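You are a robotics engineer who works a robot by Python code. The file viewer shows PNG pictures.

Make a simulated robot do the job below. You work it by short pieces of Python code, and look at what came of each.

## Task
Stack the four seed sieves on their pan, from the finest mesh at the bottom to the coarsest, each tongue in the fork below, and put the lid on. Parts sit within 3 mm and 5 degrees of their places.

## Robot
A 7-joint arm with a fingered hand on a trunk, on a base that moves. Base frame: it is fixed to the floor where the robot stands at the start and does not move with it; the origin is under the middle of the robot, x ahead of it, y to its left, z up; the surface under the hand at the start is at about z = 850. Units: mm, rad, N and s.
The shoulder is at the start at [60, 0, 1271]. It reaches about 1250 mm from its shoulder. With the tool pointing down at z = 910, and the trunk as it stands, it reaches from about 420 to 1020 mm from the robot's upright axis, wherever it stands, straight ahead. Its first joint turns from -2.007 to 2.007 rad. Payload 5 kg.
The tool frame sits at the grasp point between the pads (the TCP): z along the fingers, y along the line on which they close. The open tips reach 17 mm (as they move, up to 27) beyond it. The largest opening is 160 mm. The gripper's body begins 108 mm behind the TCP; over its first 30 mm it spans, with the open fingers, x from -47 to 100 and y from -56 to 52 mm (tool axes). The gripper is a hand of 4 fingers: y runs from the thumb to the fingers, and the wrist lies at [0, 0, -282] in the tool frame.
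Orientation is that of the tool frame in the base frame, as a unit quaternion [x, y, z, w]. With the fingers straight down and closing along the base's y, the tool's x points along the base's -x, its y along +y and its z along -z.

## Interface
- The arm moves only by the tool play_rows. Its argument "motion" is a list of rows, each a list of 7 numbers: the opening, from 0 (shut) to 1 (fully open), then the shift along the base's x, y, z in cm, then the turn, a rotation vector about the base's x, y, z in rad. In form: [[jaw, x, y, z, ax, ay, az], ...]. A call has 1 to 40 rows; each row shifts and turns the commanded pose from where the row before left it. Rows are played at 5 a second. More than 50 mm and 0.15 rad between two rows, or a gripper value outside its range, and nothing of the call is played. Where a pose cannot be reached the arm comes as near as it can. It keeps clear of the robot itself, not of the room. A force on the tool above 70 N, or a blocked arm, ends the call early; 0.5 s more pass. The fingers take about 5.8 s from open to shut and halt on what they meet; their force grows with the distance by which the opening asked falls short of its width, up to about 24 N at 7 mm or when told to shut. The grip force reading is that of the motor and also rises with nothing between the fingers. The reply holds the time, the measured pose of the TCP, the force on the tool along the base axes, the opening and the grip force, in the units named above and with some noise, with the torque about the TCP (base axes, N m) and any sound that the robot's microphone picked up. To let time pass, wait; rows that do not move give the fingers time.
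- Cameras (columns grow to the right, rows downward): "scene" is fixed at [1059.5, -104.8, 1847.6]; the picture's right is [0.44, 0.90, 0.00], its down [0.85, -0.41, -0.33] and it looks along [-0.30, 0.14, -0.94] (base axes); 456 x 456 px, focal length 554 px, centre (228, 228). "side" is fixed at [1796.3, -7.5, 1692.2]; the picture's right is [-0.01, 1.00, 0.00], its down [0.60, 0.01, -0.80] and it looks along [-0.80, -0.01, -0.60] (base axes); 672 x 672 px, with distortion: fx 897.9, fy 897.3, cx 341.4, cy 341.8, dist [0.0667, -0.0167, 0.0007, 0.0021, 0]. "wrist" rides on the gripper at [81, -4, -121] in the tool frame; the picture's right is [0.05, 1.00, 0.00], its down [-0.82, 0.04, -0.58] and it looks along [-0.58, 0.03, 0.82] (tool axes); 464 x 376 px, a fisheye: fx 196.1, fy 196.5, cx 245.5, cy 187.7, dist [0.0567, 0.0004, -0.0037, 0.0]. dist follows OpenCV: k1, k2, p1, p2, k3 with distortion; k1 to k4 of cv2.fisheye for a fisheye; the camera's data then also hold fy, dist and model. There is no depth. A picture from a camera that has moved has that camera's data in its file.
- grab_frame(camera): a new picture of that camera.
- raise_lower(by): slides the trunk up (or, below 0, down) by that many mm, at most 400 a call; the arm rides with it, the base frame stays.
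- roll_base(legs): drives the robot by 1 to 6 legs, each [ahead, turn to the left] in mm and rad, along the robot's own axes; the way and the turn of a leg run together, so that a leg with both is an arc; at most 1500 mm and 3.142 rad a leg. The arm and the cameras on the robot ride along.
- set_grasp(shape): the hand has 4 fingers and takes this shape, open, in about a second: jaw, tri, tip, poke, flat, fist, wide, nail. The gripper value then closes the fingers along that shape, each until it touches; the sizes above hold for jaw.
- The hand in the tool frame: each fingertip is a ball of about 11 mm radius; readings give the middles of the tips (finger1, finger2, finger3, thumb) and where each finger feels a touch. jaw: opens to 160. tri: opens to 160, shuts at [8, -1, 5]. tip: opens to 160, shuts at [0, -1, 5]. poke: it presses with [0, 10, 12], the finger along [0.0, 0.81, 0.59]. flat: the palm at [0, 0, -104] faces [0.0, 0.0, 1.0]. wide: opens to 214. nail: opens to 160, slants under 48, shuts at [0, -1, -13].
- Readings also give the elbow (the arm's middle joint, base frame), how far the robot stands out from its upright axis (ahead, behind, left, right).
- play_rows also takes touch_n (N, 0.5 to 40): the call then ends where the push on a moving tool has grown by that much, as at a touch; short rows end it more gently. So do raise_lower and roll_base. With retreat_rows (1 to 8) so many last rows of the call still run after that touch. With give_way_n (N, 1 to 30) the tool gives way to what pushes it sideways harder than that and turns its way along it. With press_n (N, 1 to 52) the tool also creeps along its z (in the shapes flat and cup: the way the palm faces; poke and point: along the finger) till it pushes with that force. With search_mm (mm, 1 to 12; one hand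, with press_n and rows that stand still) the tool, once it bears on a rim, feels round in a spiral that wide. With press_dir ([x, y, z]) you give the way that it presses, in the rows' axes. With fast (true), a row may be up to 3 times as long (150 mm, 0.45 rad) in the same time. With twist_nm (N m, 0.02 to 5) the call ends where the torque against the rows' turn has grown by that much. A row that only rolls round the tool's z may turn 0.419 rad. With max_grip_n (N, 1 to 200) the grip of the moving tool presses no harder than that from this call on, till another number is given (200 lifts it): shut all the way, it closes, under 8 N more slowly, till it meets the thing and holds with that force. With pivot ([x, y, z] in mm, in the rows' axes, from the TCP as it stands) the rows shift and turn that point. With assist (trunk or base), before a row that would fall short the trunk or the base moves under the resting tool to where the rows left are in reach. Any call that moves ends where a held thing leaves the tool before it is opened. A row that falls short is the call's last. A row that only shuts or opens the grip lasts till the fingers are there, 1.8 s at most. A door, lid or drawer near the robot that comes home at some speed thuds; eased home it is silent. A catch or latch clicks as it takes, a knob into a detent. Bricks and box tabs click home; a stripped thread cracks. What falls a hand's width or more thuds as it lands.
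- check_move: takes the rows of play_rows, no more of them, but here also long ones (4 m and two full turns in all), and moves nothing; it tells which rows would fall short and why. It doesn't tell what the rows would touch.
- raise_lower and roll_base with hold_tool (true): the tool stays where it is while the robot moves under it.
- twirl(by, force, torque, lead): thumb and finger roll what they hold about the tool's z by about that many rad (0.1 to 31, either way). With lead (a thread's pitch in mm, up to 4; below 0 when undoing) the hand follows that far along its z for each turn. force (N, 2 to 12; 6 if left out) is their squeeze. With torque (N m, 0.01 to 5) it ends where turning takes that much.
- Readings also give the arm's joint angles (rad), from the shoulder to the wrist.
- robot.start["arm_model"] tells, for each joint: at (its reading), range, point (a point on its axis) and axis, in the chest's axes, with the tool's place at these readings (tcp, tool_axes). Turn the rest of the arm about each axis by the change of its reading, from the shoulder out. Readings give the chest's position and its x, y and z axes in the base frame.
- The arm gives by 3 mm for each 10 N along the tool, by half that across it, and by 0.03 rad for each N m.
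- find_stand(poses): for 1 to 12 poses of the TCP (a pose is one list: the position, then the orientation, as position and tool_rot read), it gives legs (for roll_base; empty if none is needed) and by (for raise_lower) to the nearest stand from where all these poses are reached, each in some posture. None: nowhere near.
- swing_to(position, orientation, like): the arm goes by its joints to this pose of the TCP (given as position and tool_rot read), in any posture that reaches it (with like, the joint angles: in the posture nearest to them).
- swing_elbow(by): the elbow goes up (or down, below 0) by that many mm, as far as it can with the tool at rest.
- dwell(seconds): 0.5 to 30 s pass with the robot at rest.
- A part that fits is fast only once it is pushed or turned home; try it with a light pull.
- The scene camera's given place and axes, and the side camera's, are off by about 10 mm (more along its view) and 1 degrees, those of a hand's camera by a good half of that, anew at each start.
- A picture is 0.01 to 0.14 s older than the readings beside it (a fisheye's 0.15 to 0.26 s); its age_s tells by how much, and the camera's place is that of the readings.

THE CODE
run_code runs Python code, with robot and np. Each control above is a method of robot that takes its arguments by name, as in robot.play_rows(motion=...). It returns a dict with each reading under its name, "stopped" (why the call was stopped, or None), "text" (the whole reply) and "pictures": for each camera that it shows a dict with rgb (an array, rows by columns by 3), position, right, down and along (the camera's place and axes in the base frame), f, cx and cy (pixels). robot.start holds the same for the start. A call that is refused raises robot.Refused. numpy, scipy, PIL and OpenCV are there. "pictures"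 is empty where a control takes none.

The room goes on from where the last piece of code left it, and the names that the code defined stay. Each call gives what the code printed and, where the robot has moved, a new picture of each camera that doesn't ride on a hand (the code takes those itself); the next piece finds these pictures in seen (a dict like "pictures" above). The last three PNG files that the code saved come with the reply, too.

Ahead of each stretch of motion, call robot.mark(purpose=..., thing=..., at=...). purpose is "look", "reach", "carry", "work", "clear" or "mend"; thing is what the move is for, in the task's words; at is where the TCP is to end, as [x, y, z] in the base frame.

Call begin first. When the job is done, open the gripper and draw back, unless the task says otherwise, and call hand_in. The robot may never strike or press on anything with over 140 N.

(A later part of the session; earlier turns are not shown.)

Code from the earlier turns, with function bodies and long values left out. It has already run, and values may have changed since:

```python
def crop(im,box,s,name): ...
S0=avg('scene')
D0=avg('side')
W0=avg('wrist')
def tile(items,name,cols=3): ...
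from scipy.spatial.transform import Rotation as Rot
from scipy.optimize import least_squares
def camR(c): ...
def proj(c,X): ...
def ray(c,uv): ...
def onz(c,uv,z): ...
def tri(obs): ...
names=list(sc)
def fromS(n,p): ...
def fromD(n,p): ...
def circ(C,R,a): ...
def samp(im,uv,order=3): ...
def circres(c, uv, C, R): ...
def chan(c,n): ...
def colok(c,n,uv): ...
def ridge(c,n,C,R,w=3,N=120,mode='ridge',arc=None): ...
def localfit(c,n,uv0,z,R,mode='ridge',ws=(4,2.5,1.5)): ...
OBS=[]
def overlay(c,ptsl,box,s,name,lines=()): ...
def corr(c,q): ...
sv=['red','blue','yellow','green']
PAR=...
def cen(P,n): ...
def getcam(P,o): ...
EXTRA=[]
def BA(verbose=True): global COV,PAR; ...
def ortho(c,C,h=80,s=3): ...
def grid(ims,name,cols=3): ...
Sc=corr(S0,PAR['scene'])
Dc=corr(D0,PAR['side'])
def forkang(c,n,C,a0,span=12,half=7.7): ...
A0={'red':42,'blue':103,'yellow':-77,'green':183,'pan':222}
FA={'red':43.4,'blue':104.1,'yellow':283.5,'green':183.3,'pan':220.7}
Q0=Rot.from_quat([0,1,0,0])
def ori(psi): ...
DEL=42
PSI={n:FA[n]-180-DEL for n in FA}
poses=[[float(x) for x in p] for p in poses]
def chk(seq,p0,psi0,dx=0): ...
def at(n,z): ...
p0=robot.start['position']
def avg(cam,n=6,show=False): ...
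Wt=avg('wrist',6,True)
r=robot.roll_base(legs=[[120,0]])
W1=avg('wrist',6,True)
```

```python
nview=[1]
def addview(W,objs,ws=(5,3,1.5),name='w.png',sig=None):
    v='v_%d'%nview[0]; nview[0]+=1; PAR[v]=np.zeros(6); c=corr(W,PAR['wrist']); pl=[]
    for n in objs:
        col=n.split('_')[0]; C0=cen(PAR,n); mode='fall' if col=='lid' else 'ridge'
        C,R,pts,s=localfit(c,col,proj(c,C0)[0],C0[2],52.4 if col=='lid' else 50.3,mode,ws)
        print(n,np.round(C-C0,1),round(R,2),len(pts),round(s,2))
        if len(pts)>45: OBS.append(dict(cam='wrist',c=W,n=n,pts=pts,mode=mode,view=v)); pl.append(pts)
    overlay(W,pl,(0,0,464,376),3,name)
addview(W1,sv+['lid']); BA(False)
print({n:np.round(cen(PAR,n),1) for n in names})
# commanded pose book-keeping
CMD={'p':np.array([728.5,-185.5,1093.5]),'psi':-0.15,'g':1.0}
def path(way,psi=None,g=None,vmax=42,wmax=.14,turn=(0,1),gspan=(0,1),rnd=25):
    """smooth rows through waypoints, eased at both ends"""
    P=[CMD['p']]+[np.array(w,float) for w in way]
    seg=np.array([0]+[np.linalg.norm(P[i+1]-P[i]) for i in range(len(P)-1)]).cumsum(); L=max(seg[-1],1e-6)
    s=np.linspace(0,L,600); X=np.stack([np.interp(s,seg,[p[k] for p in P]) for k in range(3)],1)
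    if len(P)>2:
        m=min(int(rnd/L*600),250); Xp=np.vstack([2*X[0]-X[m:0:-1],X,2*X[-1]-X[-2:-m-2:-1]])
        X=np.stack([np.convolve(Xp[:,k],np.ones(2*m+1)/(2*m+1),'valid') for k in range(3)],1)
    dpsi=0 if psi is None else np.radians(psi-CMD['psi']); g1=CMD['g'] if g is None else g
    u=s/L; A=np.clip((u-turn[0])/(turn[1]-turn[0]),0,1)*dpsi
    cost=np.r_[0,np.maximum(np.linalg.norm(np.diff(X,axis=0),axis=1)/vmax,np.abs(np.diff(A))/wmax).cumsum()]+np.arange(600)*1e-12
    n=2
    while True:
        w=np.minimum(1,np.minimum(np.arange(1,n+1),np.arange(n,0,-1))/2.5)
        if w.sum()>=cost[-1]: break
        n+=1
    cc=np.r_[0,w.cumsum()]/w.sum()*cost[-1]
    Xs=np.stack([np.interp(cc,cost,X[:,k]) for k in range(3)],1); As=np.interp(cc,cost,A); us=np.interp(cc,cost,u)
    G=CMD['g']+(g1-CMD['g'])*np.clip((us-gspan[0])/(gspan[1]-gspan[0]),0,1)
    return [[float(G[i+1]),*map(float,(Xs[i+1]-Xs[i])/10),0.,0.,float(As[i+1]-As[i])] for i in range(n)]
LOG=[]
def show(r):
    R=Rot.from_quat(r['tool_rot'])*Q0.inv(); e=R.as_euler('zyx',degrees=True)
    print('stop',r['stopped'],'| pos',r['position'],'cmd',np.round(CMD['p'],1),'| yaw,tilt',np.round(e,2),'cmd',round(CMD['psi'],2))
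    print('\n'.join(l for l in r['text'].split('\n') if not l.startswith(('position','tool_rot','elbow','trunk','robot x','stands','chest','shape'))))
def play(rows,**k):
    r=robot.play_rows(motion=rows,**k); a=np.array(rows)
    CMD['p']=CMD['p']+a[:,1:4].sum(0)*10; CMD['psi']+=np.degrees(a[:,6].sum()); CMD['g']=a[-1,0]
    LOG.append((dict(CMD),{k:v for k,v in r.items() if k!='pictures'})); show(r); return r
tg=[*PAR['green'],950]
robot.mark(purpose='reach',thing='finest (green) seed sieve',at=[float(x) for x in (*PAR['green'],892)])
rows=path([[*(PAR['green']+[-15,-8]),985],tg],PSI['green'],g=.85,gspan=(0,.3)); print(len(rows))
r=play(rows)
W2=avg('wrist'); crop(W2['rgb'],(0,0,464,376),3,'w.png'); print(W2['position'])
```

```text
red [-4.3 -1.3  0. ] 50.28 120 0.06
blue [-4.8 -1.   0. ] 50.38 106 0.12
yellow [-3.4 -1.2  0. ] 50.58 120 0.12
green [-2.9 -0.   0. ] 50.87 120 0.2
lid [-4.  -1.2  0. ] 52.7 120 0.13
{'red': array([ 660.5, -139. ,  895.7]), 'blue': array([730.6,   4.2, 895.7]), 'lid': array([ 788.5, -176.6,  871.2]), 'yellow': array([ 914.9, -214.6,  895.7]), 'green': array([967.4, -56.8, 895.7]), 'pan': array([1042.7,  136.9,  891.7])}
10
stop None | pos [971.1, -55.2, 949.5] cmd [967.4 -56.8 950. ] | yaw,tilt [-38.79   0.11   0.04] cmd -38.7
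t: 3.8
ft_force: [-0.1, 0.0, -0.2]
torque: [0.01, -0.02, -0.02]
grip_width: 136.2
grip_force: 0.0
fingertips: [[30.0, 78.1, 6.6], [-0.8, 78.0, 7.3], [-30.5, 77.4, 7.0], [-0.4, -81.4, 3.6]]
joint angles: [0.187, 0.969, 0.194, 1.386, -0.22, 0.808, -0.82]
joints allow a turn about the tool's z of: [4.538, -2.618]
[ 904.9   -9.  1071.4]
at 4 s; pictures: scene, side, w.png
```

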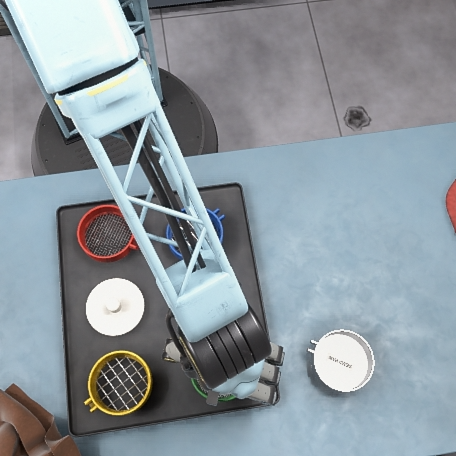

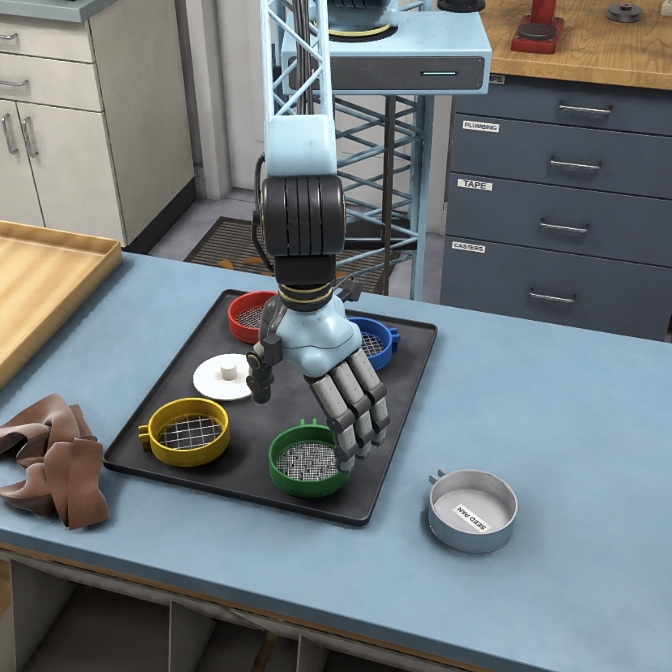

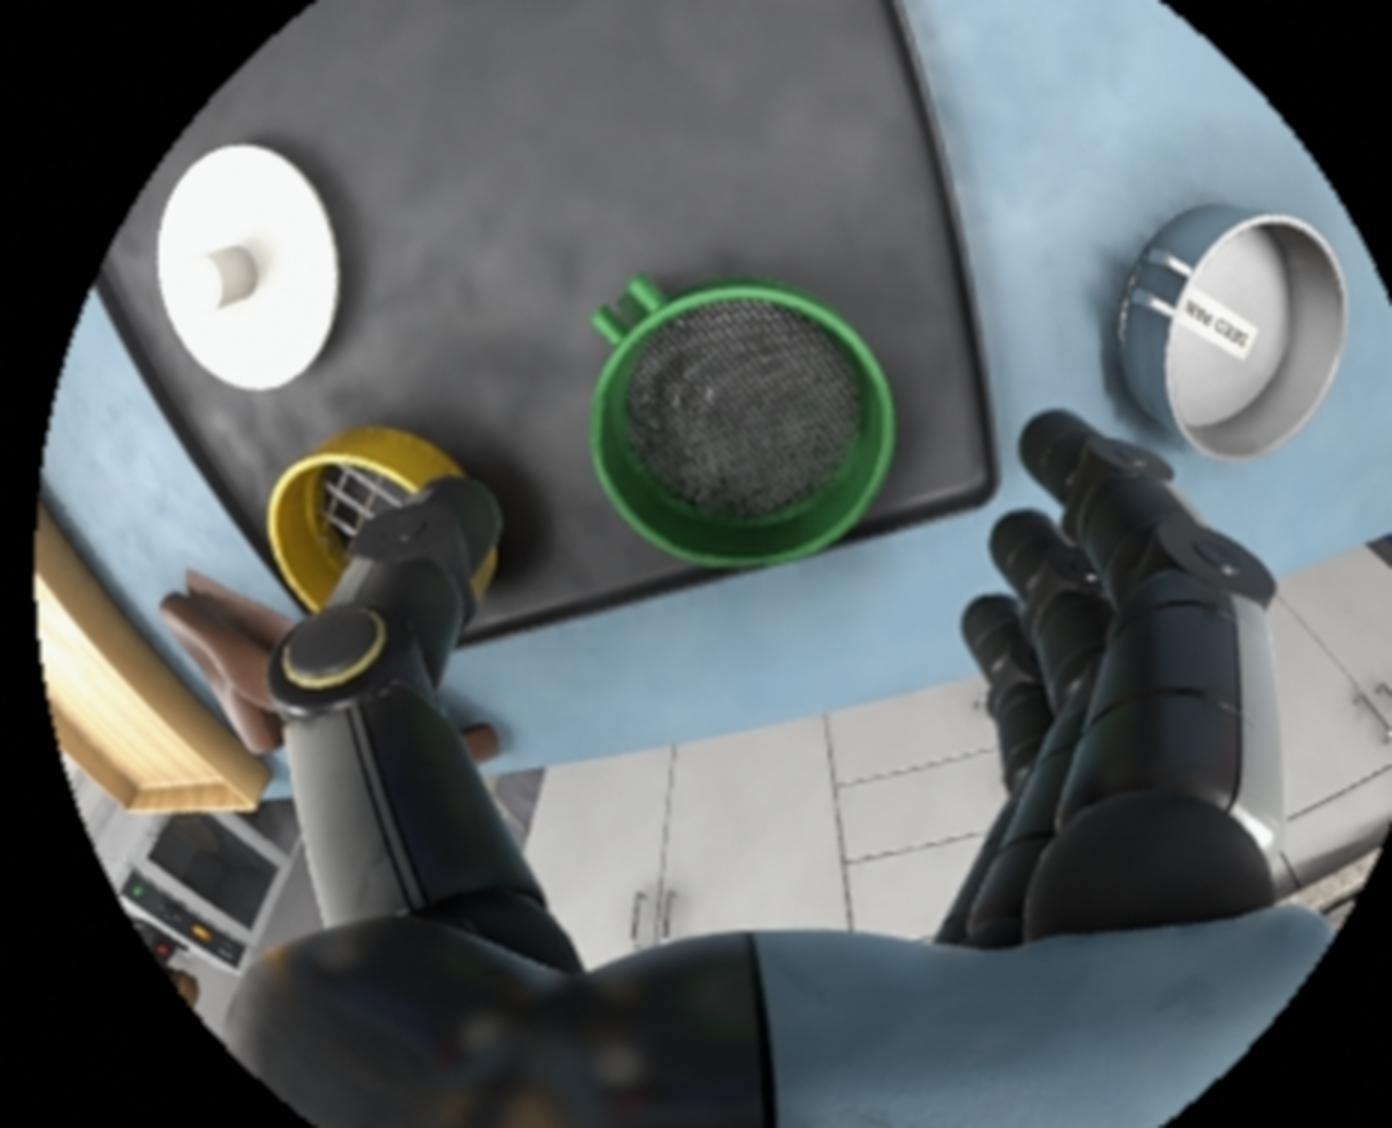

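```python
addview(W2,['green','lid','yellow','pan'],ws=(6,3,1.5),name='w.png')
CT=np.array([81,-4,-121.])
VW={'v_0':(W0,robot.start,None),'v_1':(W1,{'position':[729.6,-185.4,1094.5],'tool_rot':[0,1,.001,.001]},np.array([728.5,-185.5,1093.5])),'v_2':(W2,r,CMD['p'].copy())}
for v,(W,rr,cm) in VW.items():
    R=Rot.from_quat(rr['tool_rot']); print(v,np.round(W['position']-R.apply(CT),1),rr['position'],cm); print(np.round(camR(W)@R.as_matrix(),4).ravel())
am=robot.start['arm_model']
def fk(rr):
    p=np.array(am['tcp']); M=np.array(am['tool_axes']).T
    for i in range(6,-1,-1):
        R=Rot.from_rotvec(np.array(am['axis'][i])*(rr['joint angles'][i]-am['at'][i])); c=np.array(am['point'][i])
        p=R.apply(p-c)+c; M=R.as_matrix()@M
    return p,M
print(fk(r)[0],r['chest position'],r['robot x, y, heading'],r['chest axes'])
# fingertip balls drawn in wrist and side pictures
def ballcurve(c,X,rad=11):
    d=X-c['position']; D=np.linalg.norm(d); d/=D; u=np.cross(d,[0.1,0.2,1]); u/=np.linalg.norm(u); v=np.cross(d,u); a=np.linspace(0,2*np.pi,40)[:,None]
    return proj(c,X+rad/np.sqrt(1-(rad/D)**2)*(np.cos(a)*u+np.sin(a)*v))
R=Rot.from_quat(r['tool_rot']); tcp=W2['position']-R.apply(CT); tips=tcp+R.apply(r['fingertips'])
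overlay(W2,[],(100,110,400,260),5,'a.png',[ballcurve(corr(W2,PAR['wrist']),t) for t in tips])
D2=avg('side',4)
overlay(D2,[],(235,350,405,500),7,'b.png',[ballcurve(corr(D2,PAR['side']),t) for t in tips])
print(PAR['wrist'])
```

```text
green [5.1 0.3 0. ] 48.03 120 0.38
lid [8.9 2.7 0. ] 50.35 120 0.23
yellow [6.8 3.4 0. ] 48.65 58 0.13
pan [ 4.5 -3.7  0. ] 48.3 119 0.37
v_0 [ 613.1 -182.1 1093.9] [611.1, -183.4, 1092.8] None
[ 0.0516  0.9987  0.0047 -0.815   0.0448 -0.5777 -0.5771  0.026   0.8162]
v_1 [ 729.6 -184.9 1094. ] [729.6, -185.4, 1094.5] [ 728.5 -185.5 1093.5]
[ 0.0504  0.9987  0.0033 -0.8159  0.0431 -0.5767 -0.5761  0.0263  0.817 ]
v_2 [970.3 -56.5 950.2] [971.1, -55.2, 949.5] [967.36367949 -56.83752459 950.        ]
[ 0.0531  0.9986  0.0006 -0.8155  0.0437 -0.5771 -0.5763  0.0302  0.8166]
[ 851.03470795  -53.44529511 -321.91775607] [119.2, 0.6, 1271.9] [117.8, -3.7, -0.003] [[1.0, -0.0021, 0.0], [0.0021, 1.0, -0.0001], [0.0, 0.0001, 1.0]]
[ 0.94652937  5.42437445  3.31570322  0.00056545 -0.00655197 -0.00363371]
at 4 s; pictures: w.png, a.png, b.png
```

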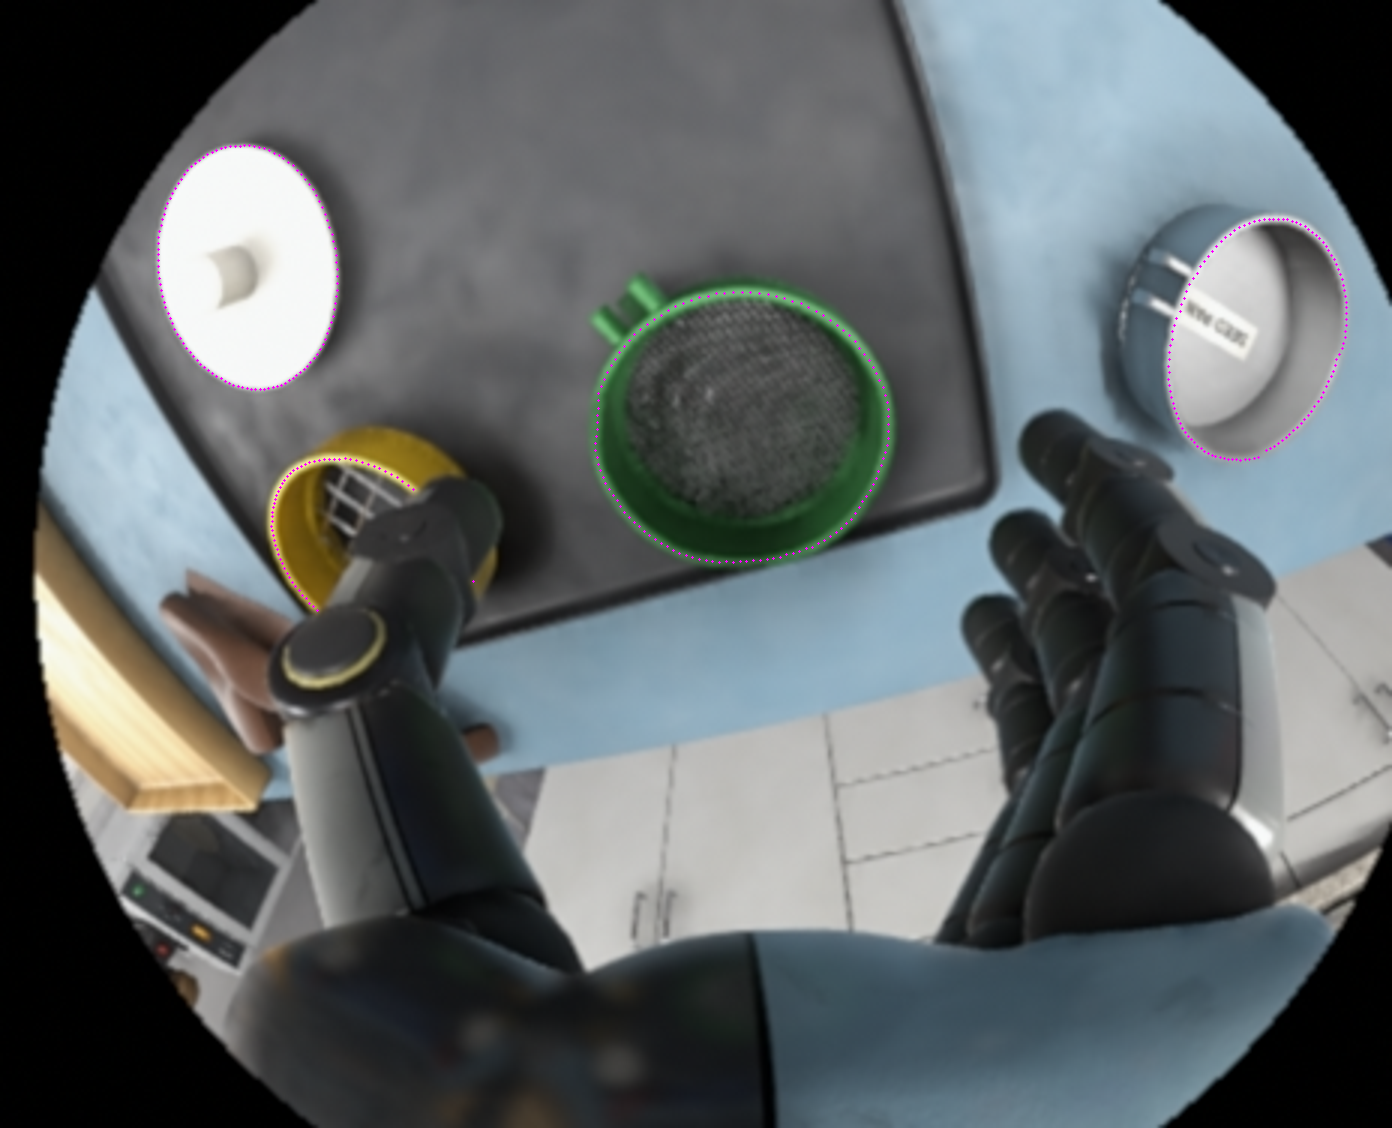

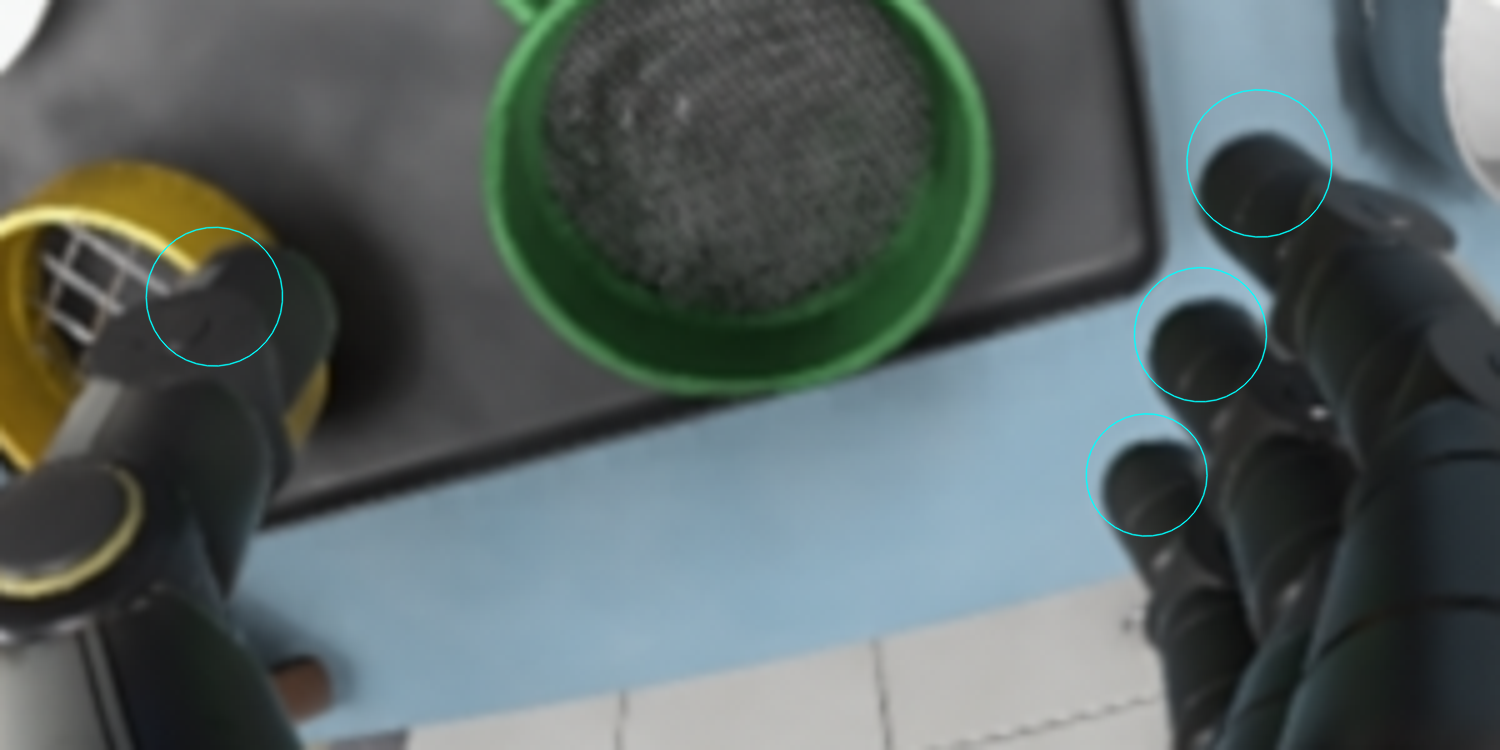

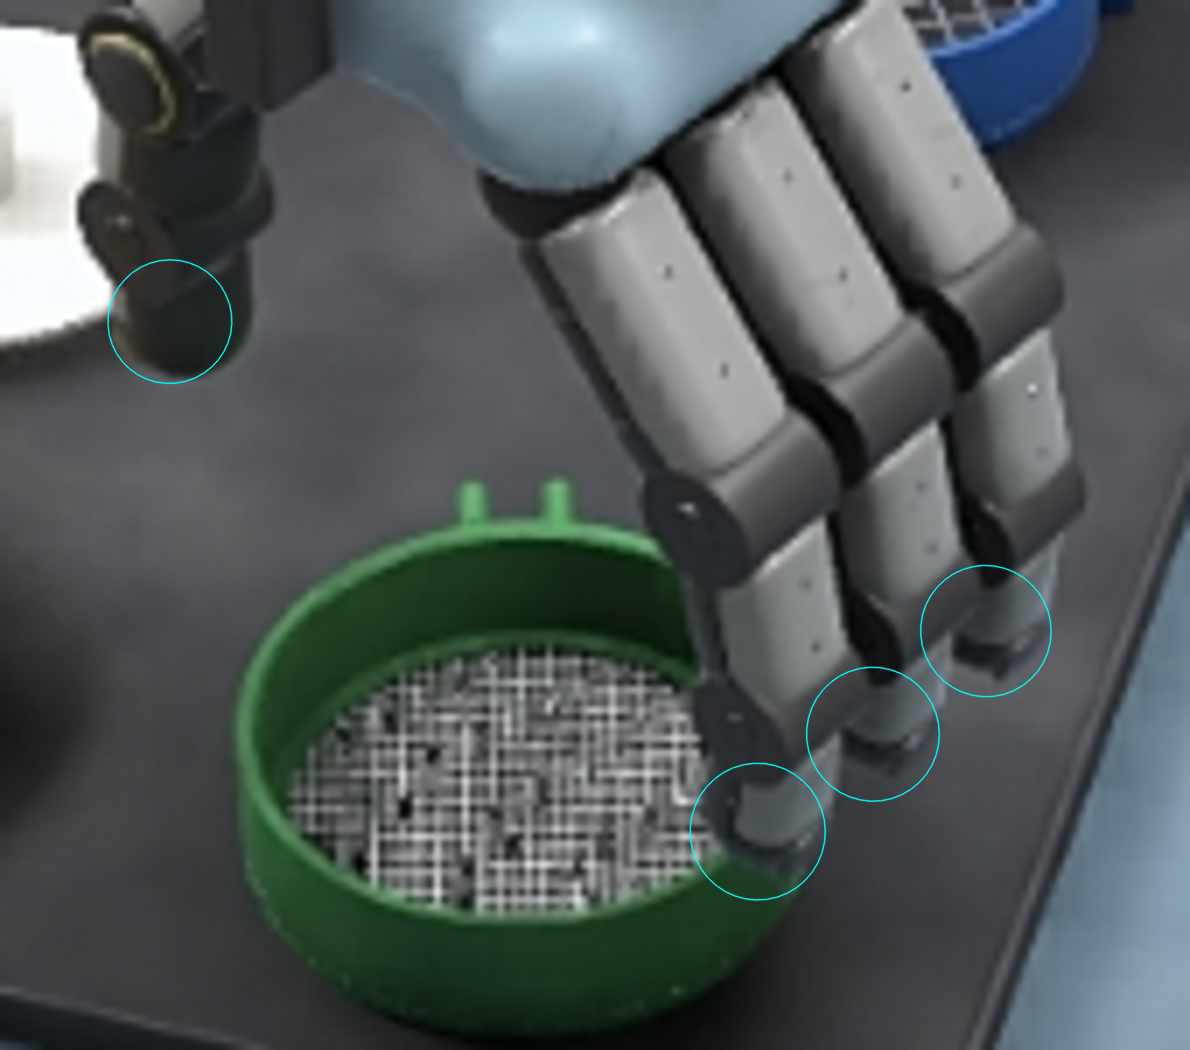

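```python
VS=np.array([1.1,1.1,1.1,.0025,.0025,.0025])
def BA(verbose=True):
    global PAR,COV
    ks=list(PAR); ix=np.cumsum([0]+[len(PAR[k]) for k in ks])
    un=lambda x:{k:x[ix[i]:ix[i+1]] for i,k in enumerate(ks)}
    cache={}
    def res(x):
        P=un(x); r=[]
        for j,o in enumerate(OBS):
            R=P['Rl'][0] if o['n'].startswith('lid') else P['Ro'][0] if o['mode']=='fall' else P['R'][0]
            C=cen(P,o['n']); key=(j,R,C.tobytes(),P[o['cam']].tobytes(),P[o['view']].tobytes() if 'view' in o else 0)
            if key not in cache:
                e=circres(getcam(P,o),o['pts'][::2],C,R)
                e=np.sign(e)*np.sqrt(2*.5**2*(np.sqrt(1+(e/.5)**2)-1))
                cache[key]=e/o.get('sig',1.5 if o['mode']=='fall' or o['n']=='pan' else .8)
            r.append(cache[key])
        for cn in('scene','side'): r.append(P[cn]/np.array([7,7,12,.012,.012,.012]))
        r.append(P['wrist']/np.array([4,4,6,.007,.007,.007]))
        for k in ks:
            if k.startswith('v_'): r.append(P[k]/VS)
        for e in EXTRA: r.append(np.atleast_1d(e(P)))
        return np.concatenate(r)
    r=least_squares(res,np.concatenate([PAR[k] for k in ks]),x_scale='jac',max_nfev=25)
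    PAR=un(r.x); COV=np.linalg.inv(r.jac.T@r.jac); sdv=un(np.sqrt(np.diag(COV)))
    if verbose:
        print('cost',r.cost,len(r.fun))
        for k in ks: print(k,np.round(PAR[k],4 if len(PAR[k])==6 else 1),'+-',np.round(sdv[k],3 if len(PAR[k])==6 else 1))
BA()
overlay(W2,[],(100,110,400,260),5,'a.png',[ballcurve(corr(W2,PAR['wrist']),t) for t in tips])
overlay(D2,[],(235,350,405,500),7,'b.png',[ballcurve(corr(D2,PAR['side']),t) for t in tips])
```

```text
cost 38.41685027244033 1546
scene [ 0.6184 -6.7246  2.392   0.0098  0.0154 -0.0092] +- [4.329 4.455 4.959 0.004 0.004 0.004]
side [-5.911   0.5214  7.8641 -0.0052  0.0072  0.0062] +- [4.159 3.828 5.732 0.001 0.003 0.003]
wrist [-1.3662  0.7055  0.6919  0.0012 -0.0054 -0.0036] +- [2.64  3.169 3.718 0.002 0.003 0.004]
zs [887.9] +- [4.4]
R [50.2] +- [0.2]
Ro [52.1] +- [0.5]
Rl [52.4] +- [0.3]
red [ 656.5 -140.5] +- [2.6 2.7]
blue [727.9   5.7] +- [2.8 3. ]
yellow [ 916.1 -217.6] +- [2.1 2.2]
green [969.6 -56.6] +- [2.4 2.6]
lid [ 787.2 -178.8  862.8] +- [2.3 2.4 4.5]
pan [1046.8  141.2  884.5] +- [3.  3.3 4.4]
v_0 [-0.4903 -1.3679 -1.2377  0.     -0.0008 -0.0015] +- [0.909 0.885 0.878 0.002 0.002 0.002]
v_1 [ 0.2902  1.2825  1.9613  0.0004 -0.0008  0.001 ] +- [0.871 0.866 0.753 0.002 0.002 0.002]
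v_2 [ 0.0969  0.1383 -0.7    -0.0003  0.0009  0.0001] +- [1.034 0.939 0.952 0.002 0.002 0.002]
at 4 s; pictures: a.png, b.png
```

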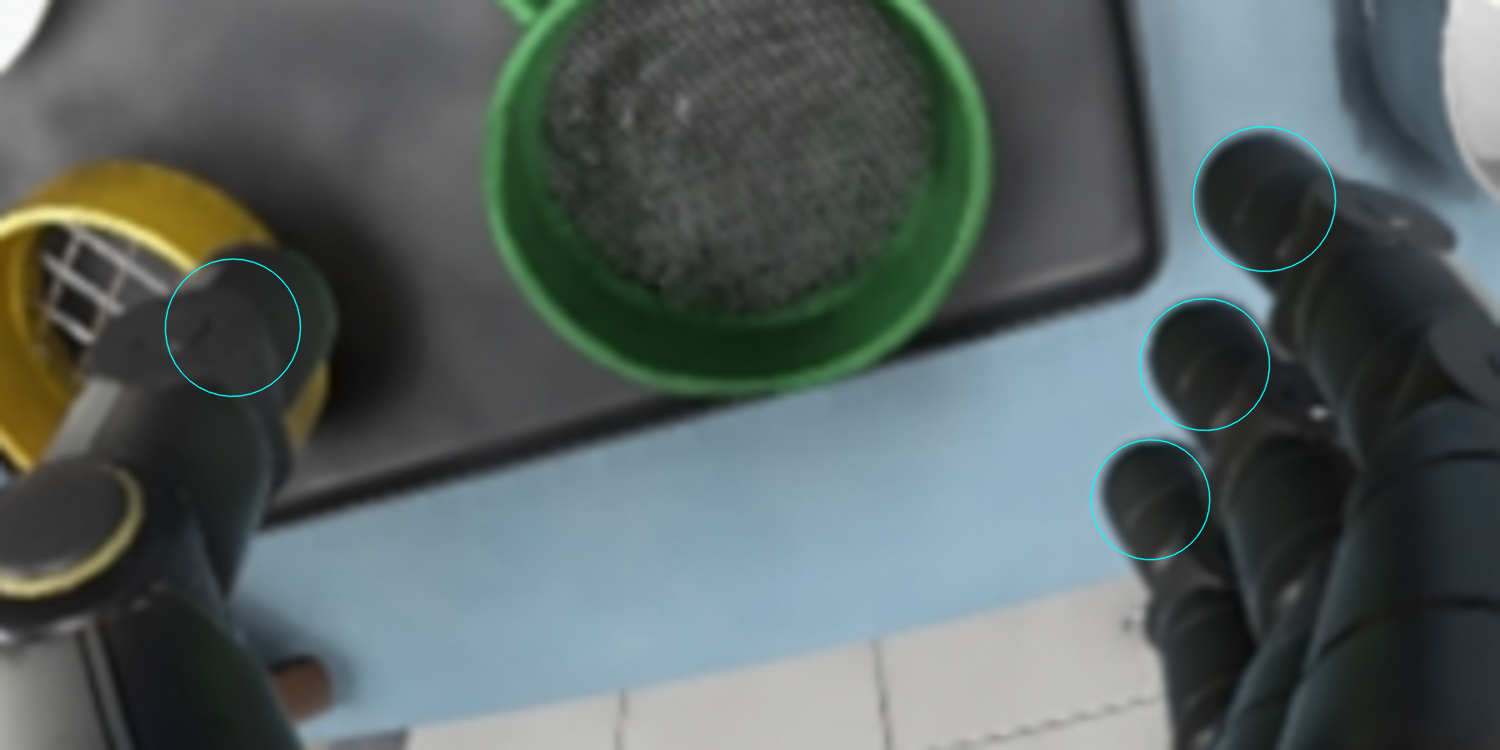

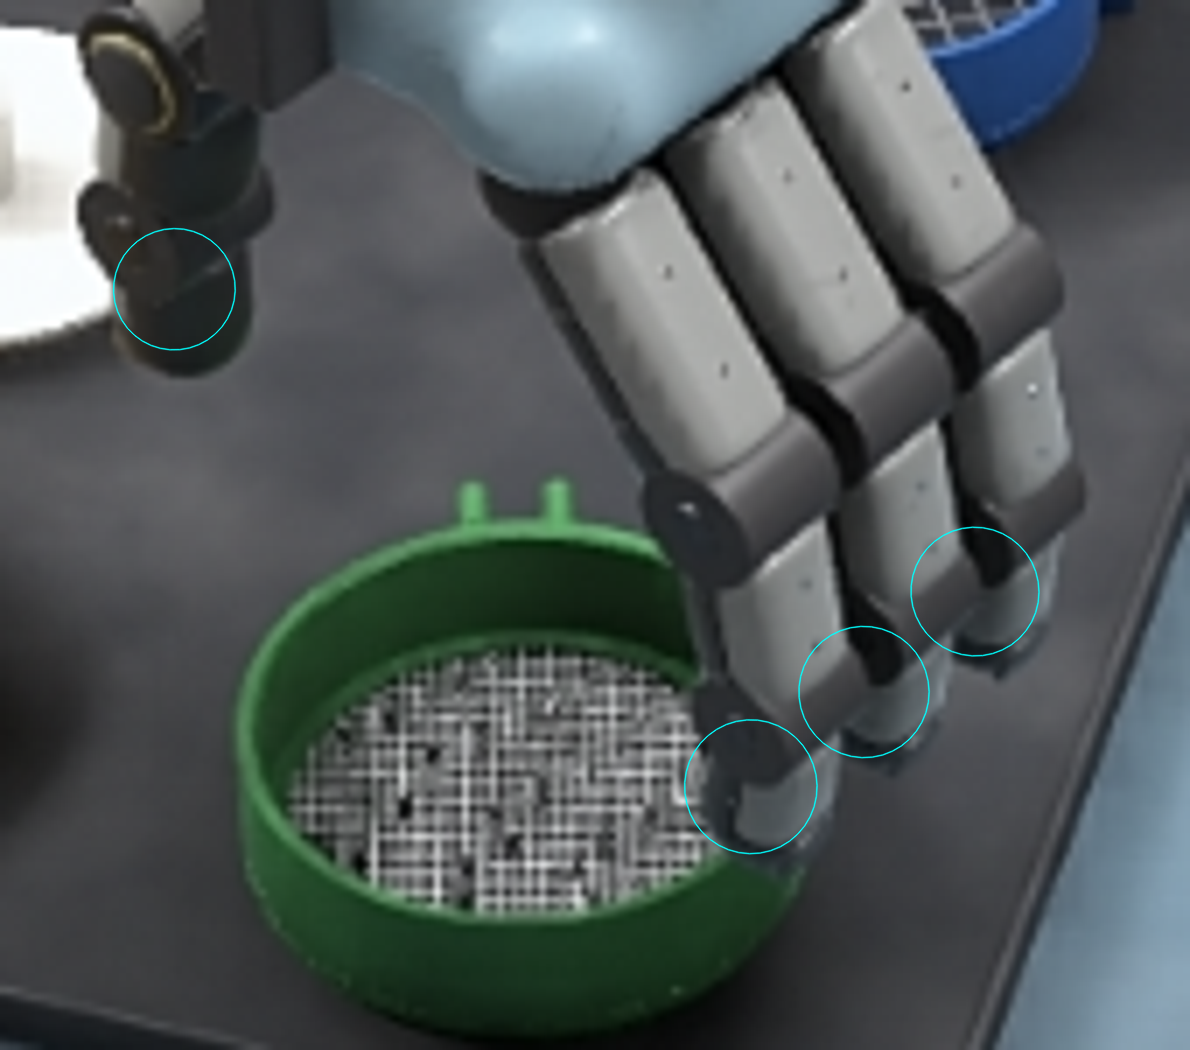

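```python
tn=(np.array([[30,79,6],[0,79,6],[-30,79,6],[0,-81,4.]])+np.array(r['fingertips']))/2
tips2=tcp+R.apply(tn)
uw=np.array([(1262,192),(1205,357),(1155,494),(264,318)])/5+[100,110]
ud=np.array([(992,613),(882,714),(770,815),(183,308)])/7+[235,350]
EXTRA[:]=[lambda P:((proj(corr(W2,P['wrist']),tips2)-uw)/1.5).ravel(), lambda P:((proj(corr(D2,P['side']),tips2)-ud)/1.5).ravel()]
BA(); print([np.round(e(PAR)*1.5,1) for e in EXTRA])
Sc=corr(S0,PAR['scene']); Dc=corr(D0,PAR['side']); Wc=corr(corr(W2,PAR['wrist']),PAR['v_2'])
for n in A0: print(n,[forkang(c,n,cen(PAR,n),A0[n])[0] for c in (Sc,Dc,Wc)])
```

```text
cost 40.90330108443946 1562
scene [-0.7256 -7.8895 -0.3003  0.0104  0.0143 -0.0098] +- [4.027 4.07  2.81  0.004 0.004 0.003]
side [-7.0861 -3.2566  8.1786 -0.0048  0.0066  0.0057] +- [2.831 1.849 3.614 0.001 0.002 0.002]
wrist [-3.3616  2.3409 -3.2848  0.0012 -0.005  -0.0043] +- [0.834 0.712 1.098 0.002 0.002 0.003]
zs [892.3] +- [1.]
R [50.1] +- [0.1]
Ro [52.] +- [0.4]
Rl [52.3] +- [0.2]
red [ 655.4 -142.4] +- [1. 1.]
blue [726.6   3.6] +- [1.  0.9]
yellow [ 914.8 -219.2] +- [0.9 0.8]
green [968.  -58.3] +- [0.9 0.7]
lid [ 785.9 -180.6  867.2] +- [0.9 0.9 1. ]
pan [1044.9  139.2  888.9] +- [1.2 1.  1.1]
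v_0 [-0.4335 -1.4561 -1.164   0.0001 -0.0007 -0.0016] +- [0.887 0.87  0.856 0.002 0.002 0.002]
v_1 [ 0.4346  1.1108  2.0031  0.0006 -0.0006  0.001 ] +- [0.802 0.819 0.743 0.002 0.002 0.002]
v_2 [-0.2307  0.674  -0.206  -0.0009  0.0008  0.    ] +- [0.804 0.809 0.775 0.002 0.002 0.002]
[array([ 0.5,  0.7,  0.7, -0.1,  0.2, -0.9, -1.5, -0.2]), array([-0.6,  0.4, -0.5,  0. , -0.5, -0.5,  0.5,  0.7])]
red [np.float64(43.5), np.float64(43.4), np.float64(39.6)]
blue [np.float64(104.0), np.float64(104.1), np.float64(98.7)]
yellow [np.float64(-76.5), np.float64(-76.5), np.float64(-65.1)]
green [np.float64(183.3), np.float64(183.3), np.float64(183.3)]
pan [np.float64(220.7), np.float64(220.4), np.float64(220.8)]
at 4 s; pictures: none, as the robot has not moved
```

```python
CMD['p']=np.array([970.5,-56.0,950.0])
ZG=885.5
robot.mark(purpose='reach',thing='finest (green) seed sieve',at=[968.,-58.3,ZG])
rows=path([[968,-58.3,ZG]],vmax=25)
r=play(rows)
W3=avg('wrist'); crop(W3['rgb'],(0,0,464,376),2,'a.png')
addview(W3,['green','lid','pan'],ws=(4,2,1.5),name='a.png')
def tcp_of(W,r): return W['position']-Rot.from_quat(r['tool_rot']).apply(CT)
print(tcp_of(W3,r))
```

```text
stop None | pos [967.1, -60.1, 885.5] cmd [968.  -58.3 885.5] | yaw,tilt [-38.65   0.11   0.04] cmd -38.7
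t: 5.2
ft_force: [0.1, 0.3, 0.6]
torque: [0.01, 0.03, 0.01]
grip_width: 136.2
grip_force: 0.0
fingertips: [[30.0, 78.1, 6.6], [-0.8, 78.0, 7.3], [-30.5, 77.4, 7.0], [-0.4, -81.4, 3.6]]
joint angles: [0.183, 1.052, 0.18, 1.377, -0.232, 0.733, -0.817]
joints allow a turn about the tool's z of: [4.538, -2.618]
green [-1.3  1.2  0. ] 49.28 86 0.4
lid [2.1 3.4 0. ] 51.61 70 0.25
pan [-2.  -1.3  0. ] 48.67 59 0.23
[967.03301595 -58.17969098 886.34477435]
at 5 s; pictures: scene, side, a.png
```

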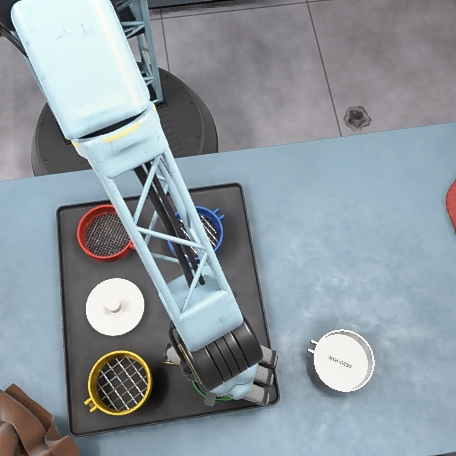

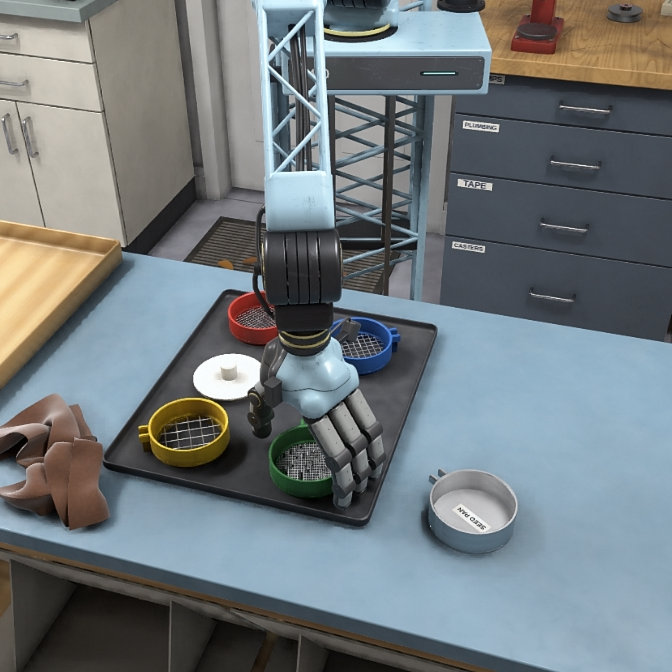

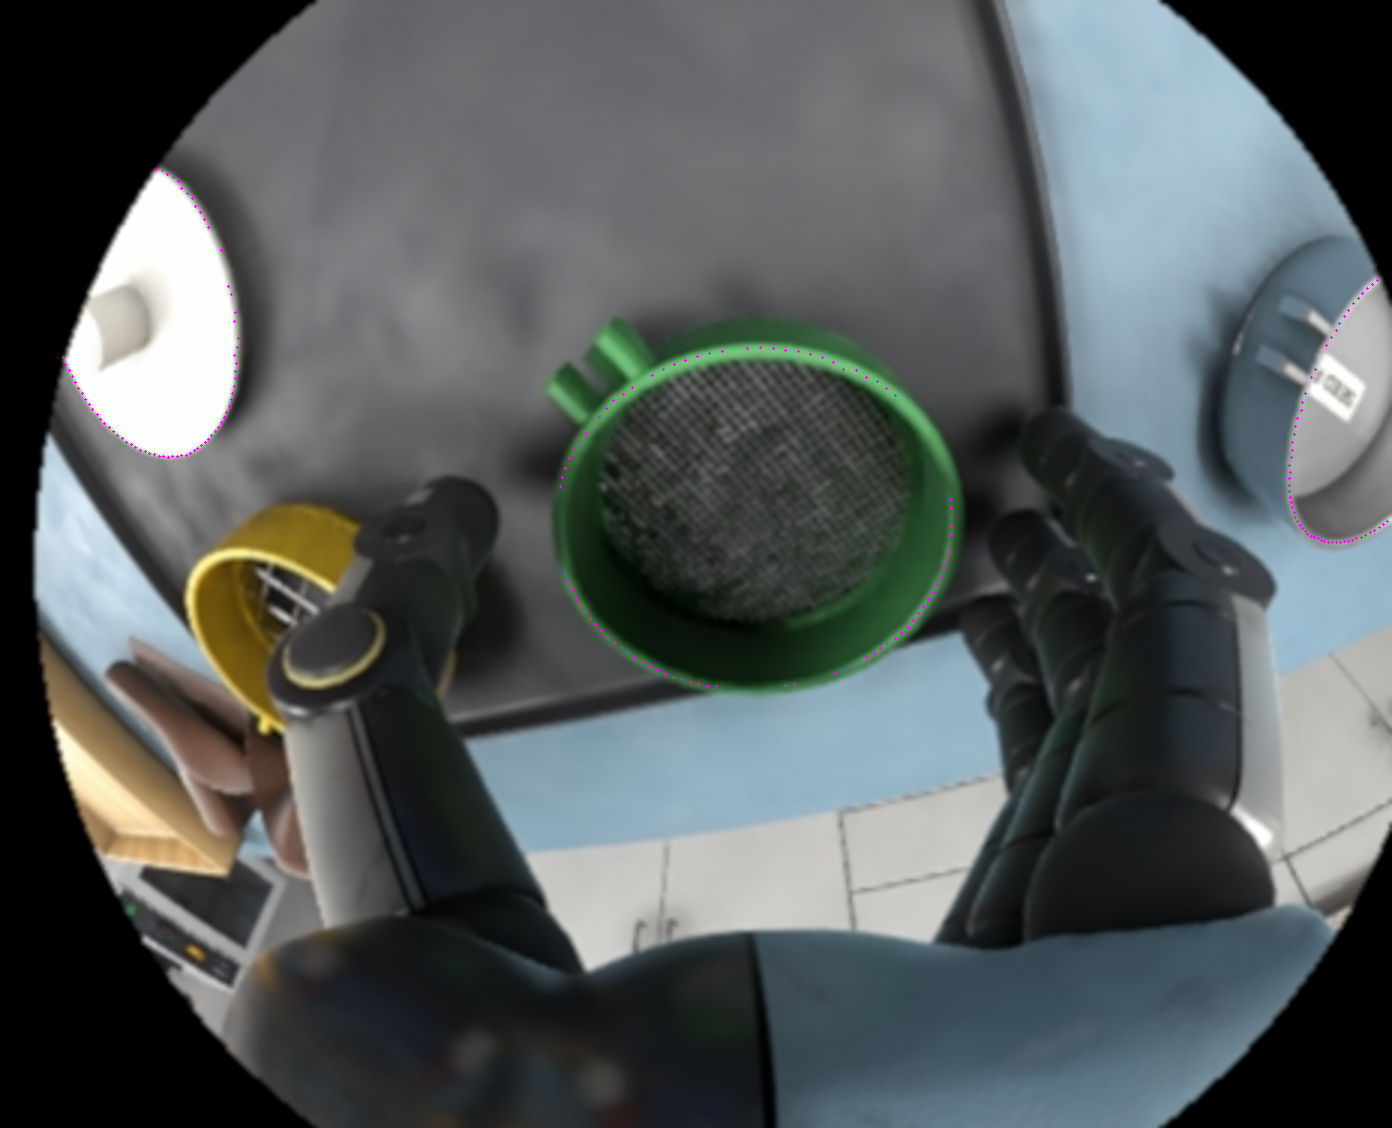

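```python
r=play([[.35,0,0,0,0,0,0]],max_grip_n=16)
W4=avg('wrist'); crop(W4['rgb'],(100,60,400,290),4,'w.png')
```

```text
stop None | pos [967.1, -60.1, 885.4] cmd [968.  -58.3 885.5] | yaw,tilt [-38.65   0.11   0.04] cmd -38.7
t: 7.1
ft_force: [0.6, 0.5, 0.8]
mean force: [0.0, 0.01, 0.32]
torque: [-0.02, 0.01, 0.01]
grip_width: 89.0
grip_force: 16.0
fingertips: [[29.6, 50.8, 6.0], [-0.1, 58.3, 5.9], [-29.5, 51.8, 5.4], [-0.2, -61.9, 3.3]]
touch: [[25.7, 42.7, 6.3], [-0.4, 50.0, 6.2], [-26.1, 44.1, 5.4], [0.0, -53.2, 4.3]]
joint angles: [0.182, 1.052, 0.18, 1.377, -0.232, 0.733, -0.817]
joints allow a turn about the tool's z of: [4.538, -2.618]
at 7 s; pictures: scene, side, w.png
```

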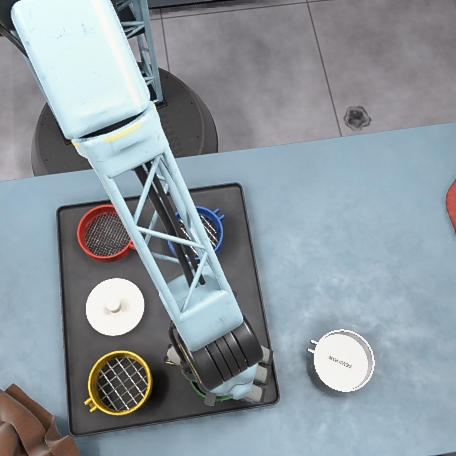

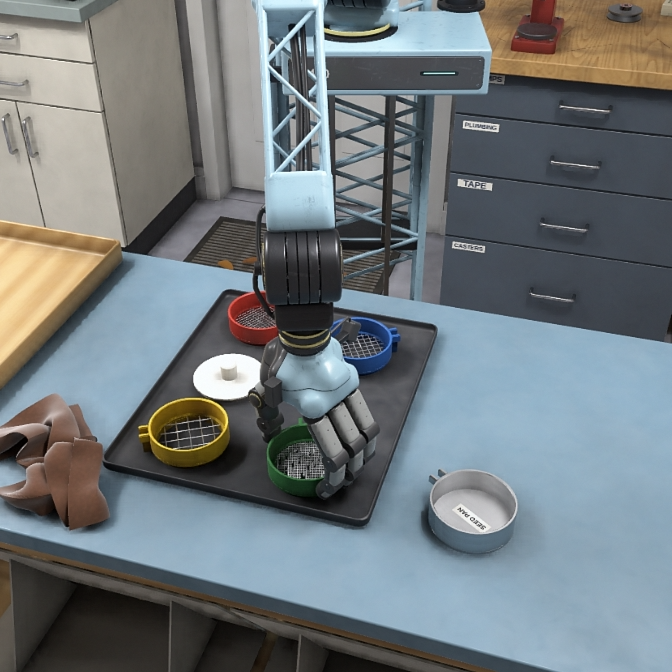

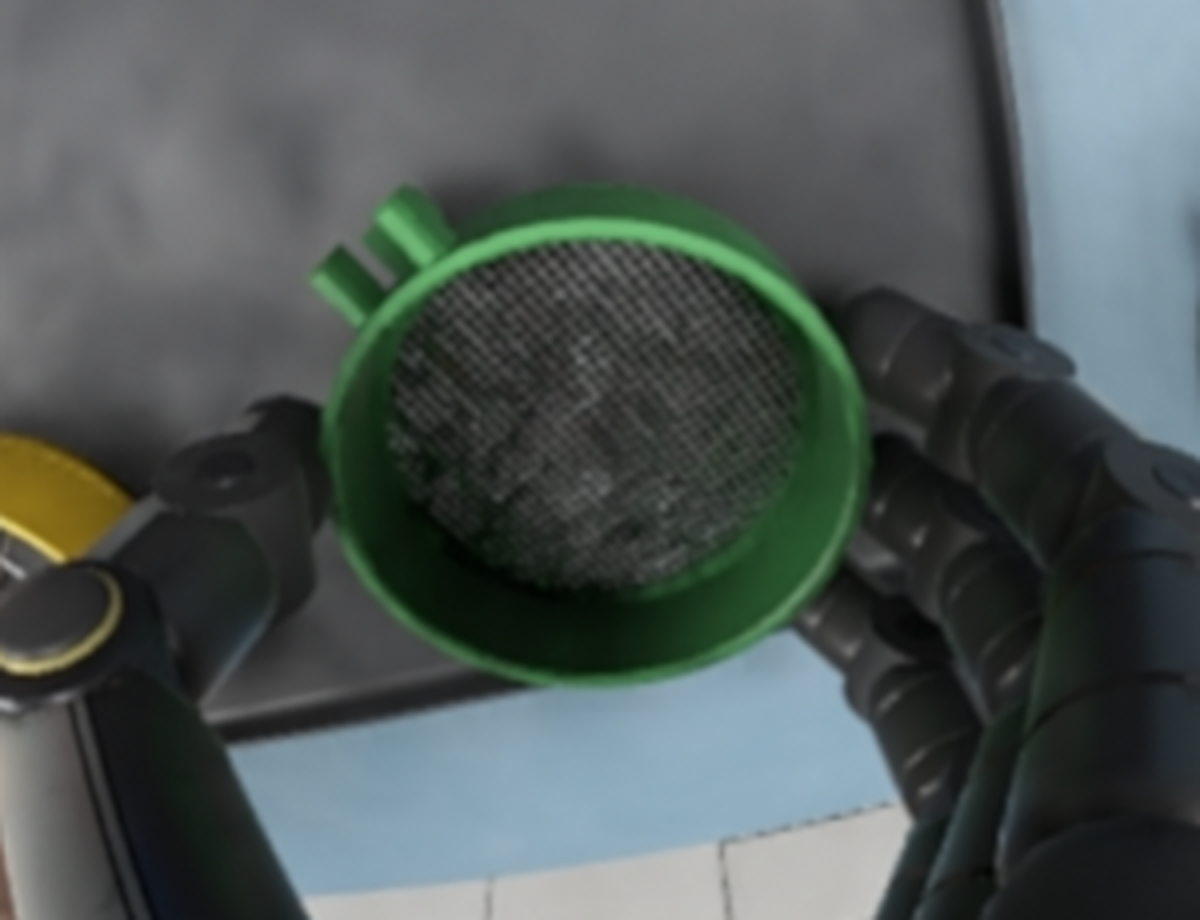

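```python
BA(False); print({n:np.round(cen(PAR,n),1) for n in names},PAR['wrist'])
off=ori(PSI['pan']).apply([-.5,-1.5,0])
pp=PAR['pan']-off
zh=PAR['pan'][2]+34+10-(PAR['zs'][0]-ZG)
robot.mark(purpose='carry',thing='finest (green) seed sieve',at=[float(pp[0]),float(pp[1]),float(zh-16)])
rows=path([CMD['p']+[0,0,58],[pp[0],pp[1],zh+18],[pp[0],pp[1],zh]],PSI['pan'],vmax=35,turn=(.12,.88),rnd=18); print(len(rows))
r=play(rows)
W5=avg('wrist'); D5=avg('side'); S5=avg('scene')
crop(W5['rgb'],(130,60,370,250),5,'w.png'); crop(D5['rgb'],(405,420,545,565),7,'a.png'); crop(S5['rgb'],(295,315,395,415),8,'b.png')
```

```text
{'red': array([ 655.1, -142.5,  891.7]), 'blue': array([726.2,   3.7, 891.7]), 'lid': array([ 785.7, -180.7,  866.5]), 'yellow': array([ 914.7, -219.3,  891.7]), 'green': array([967.9, -58.3, 891.7]), 'pan': array([1044.8,  139.8,  888.6])} [-3.47256329  2.47193613 -3.62649624  0.00175987 -0.0050798  -0.00469168]
10
stop None | pos [1043.8, 141.0, 925.4] cmd [1044.4  141.3  926.4] | yaw,tilt [-1.37  0.12 -0.11] cmd -1.3
t: 9.6
ft_force: [0.4, 0.7, -0.4]
torque: [-0.02, 0.04, 0.01]
grip_width: 89.2
grip_force: 15.8
fingertips: [[29.6, 50.8, 6.0], [-0.1, 58.3, 5.9], [-29.5, 51.8, 5.4], [-0.2, -61.9, 3.3]]
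touch: [[25.9, 43.6, 6.1], [-0.4, 50.9, 6.0], [-26.3, 43.4, 6.2], [-1.2, -53.8, 2.2]]
joint angles: [-0.01, 1.173, 0.33, 1.031, -0.365, 0.993, -1.201]
joints allow a turn about the tool's z of: [4.712, -2.094]
at 10 s; pictures: scene, side, w.png, a.png, b.png
```

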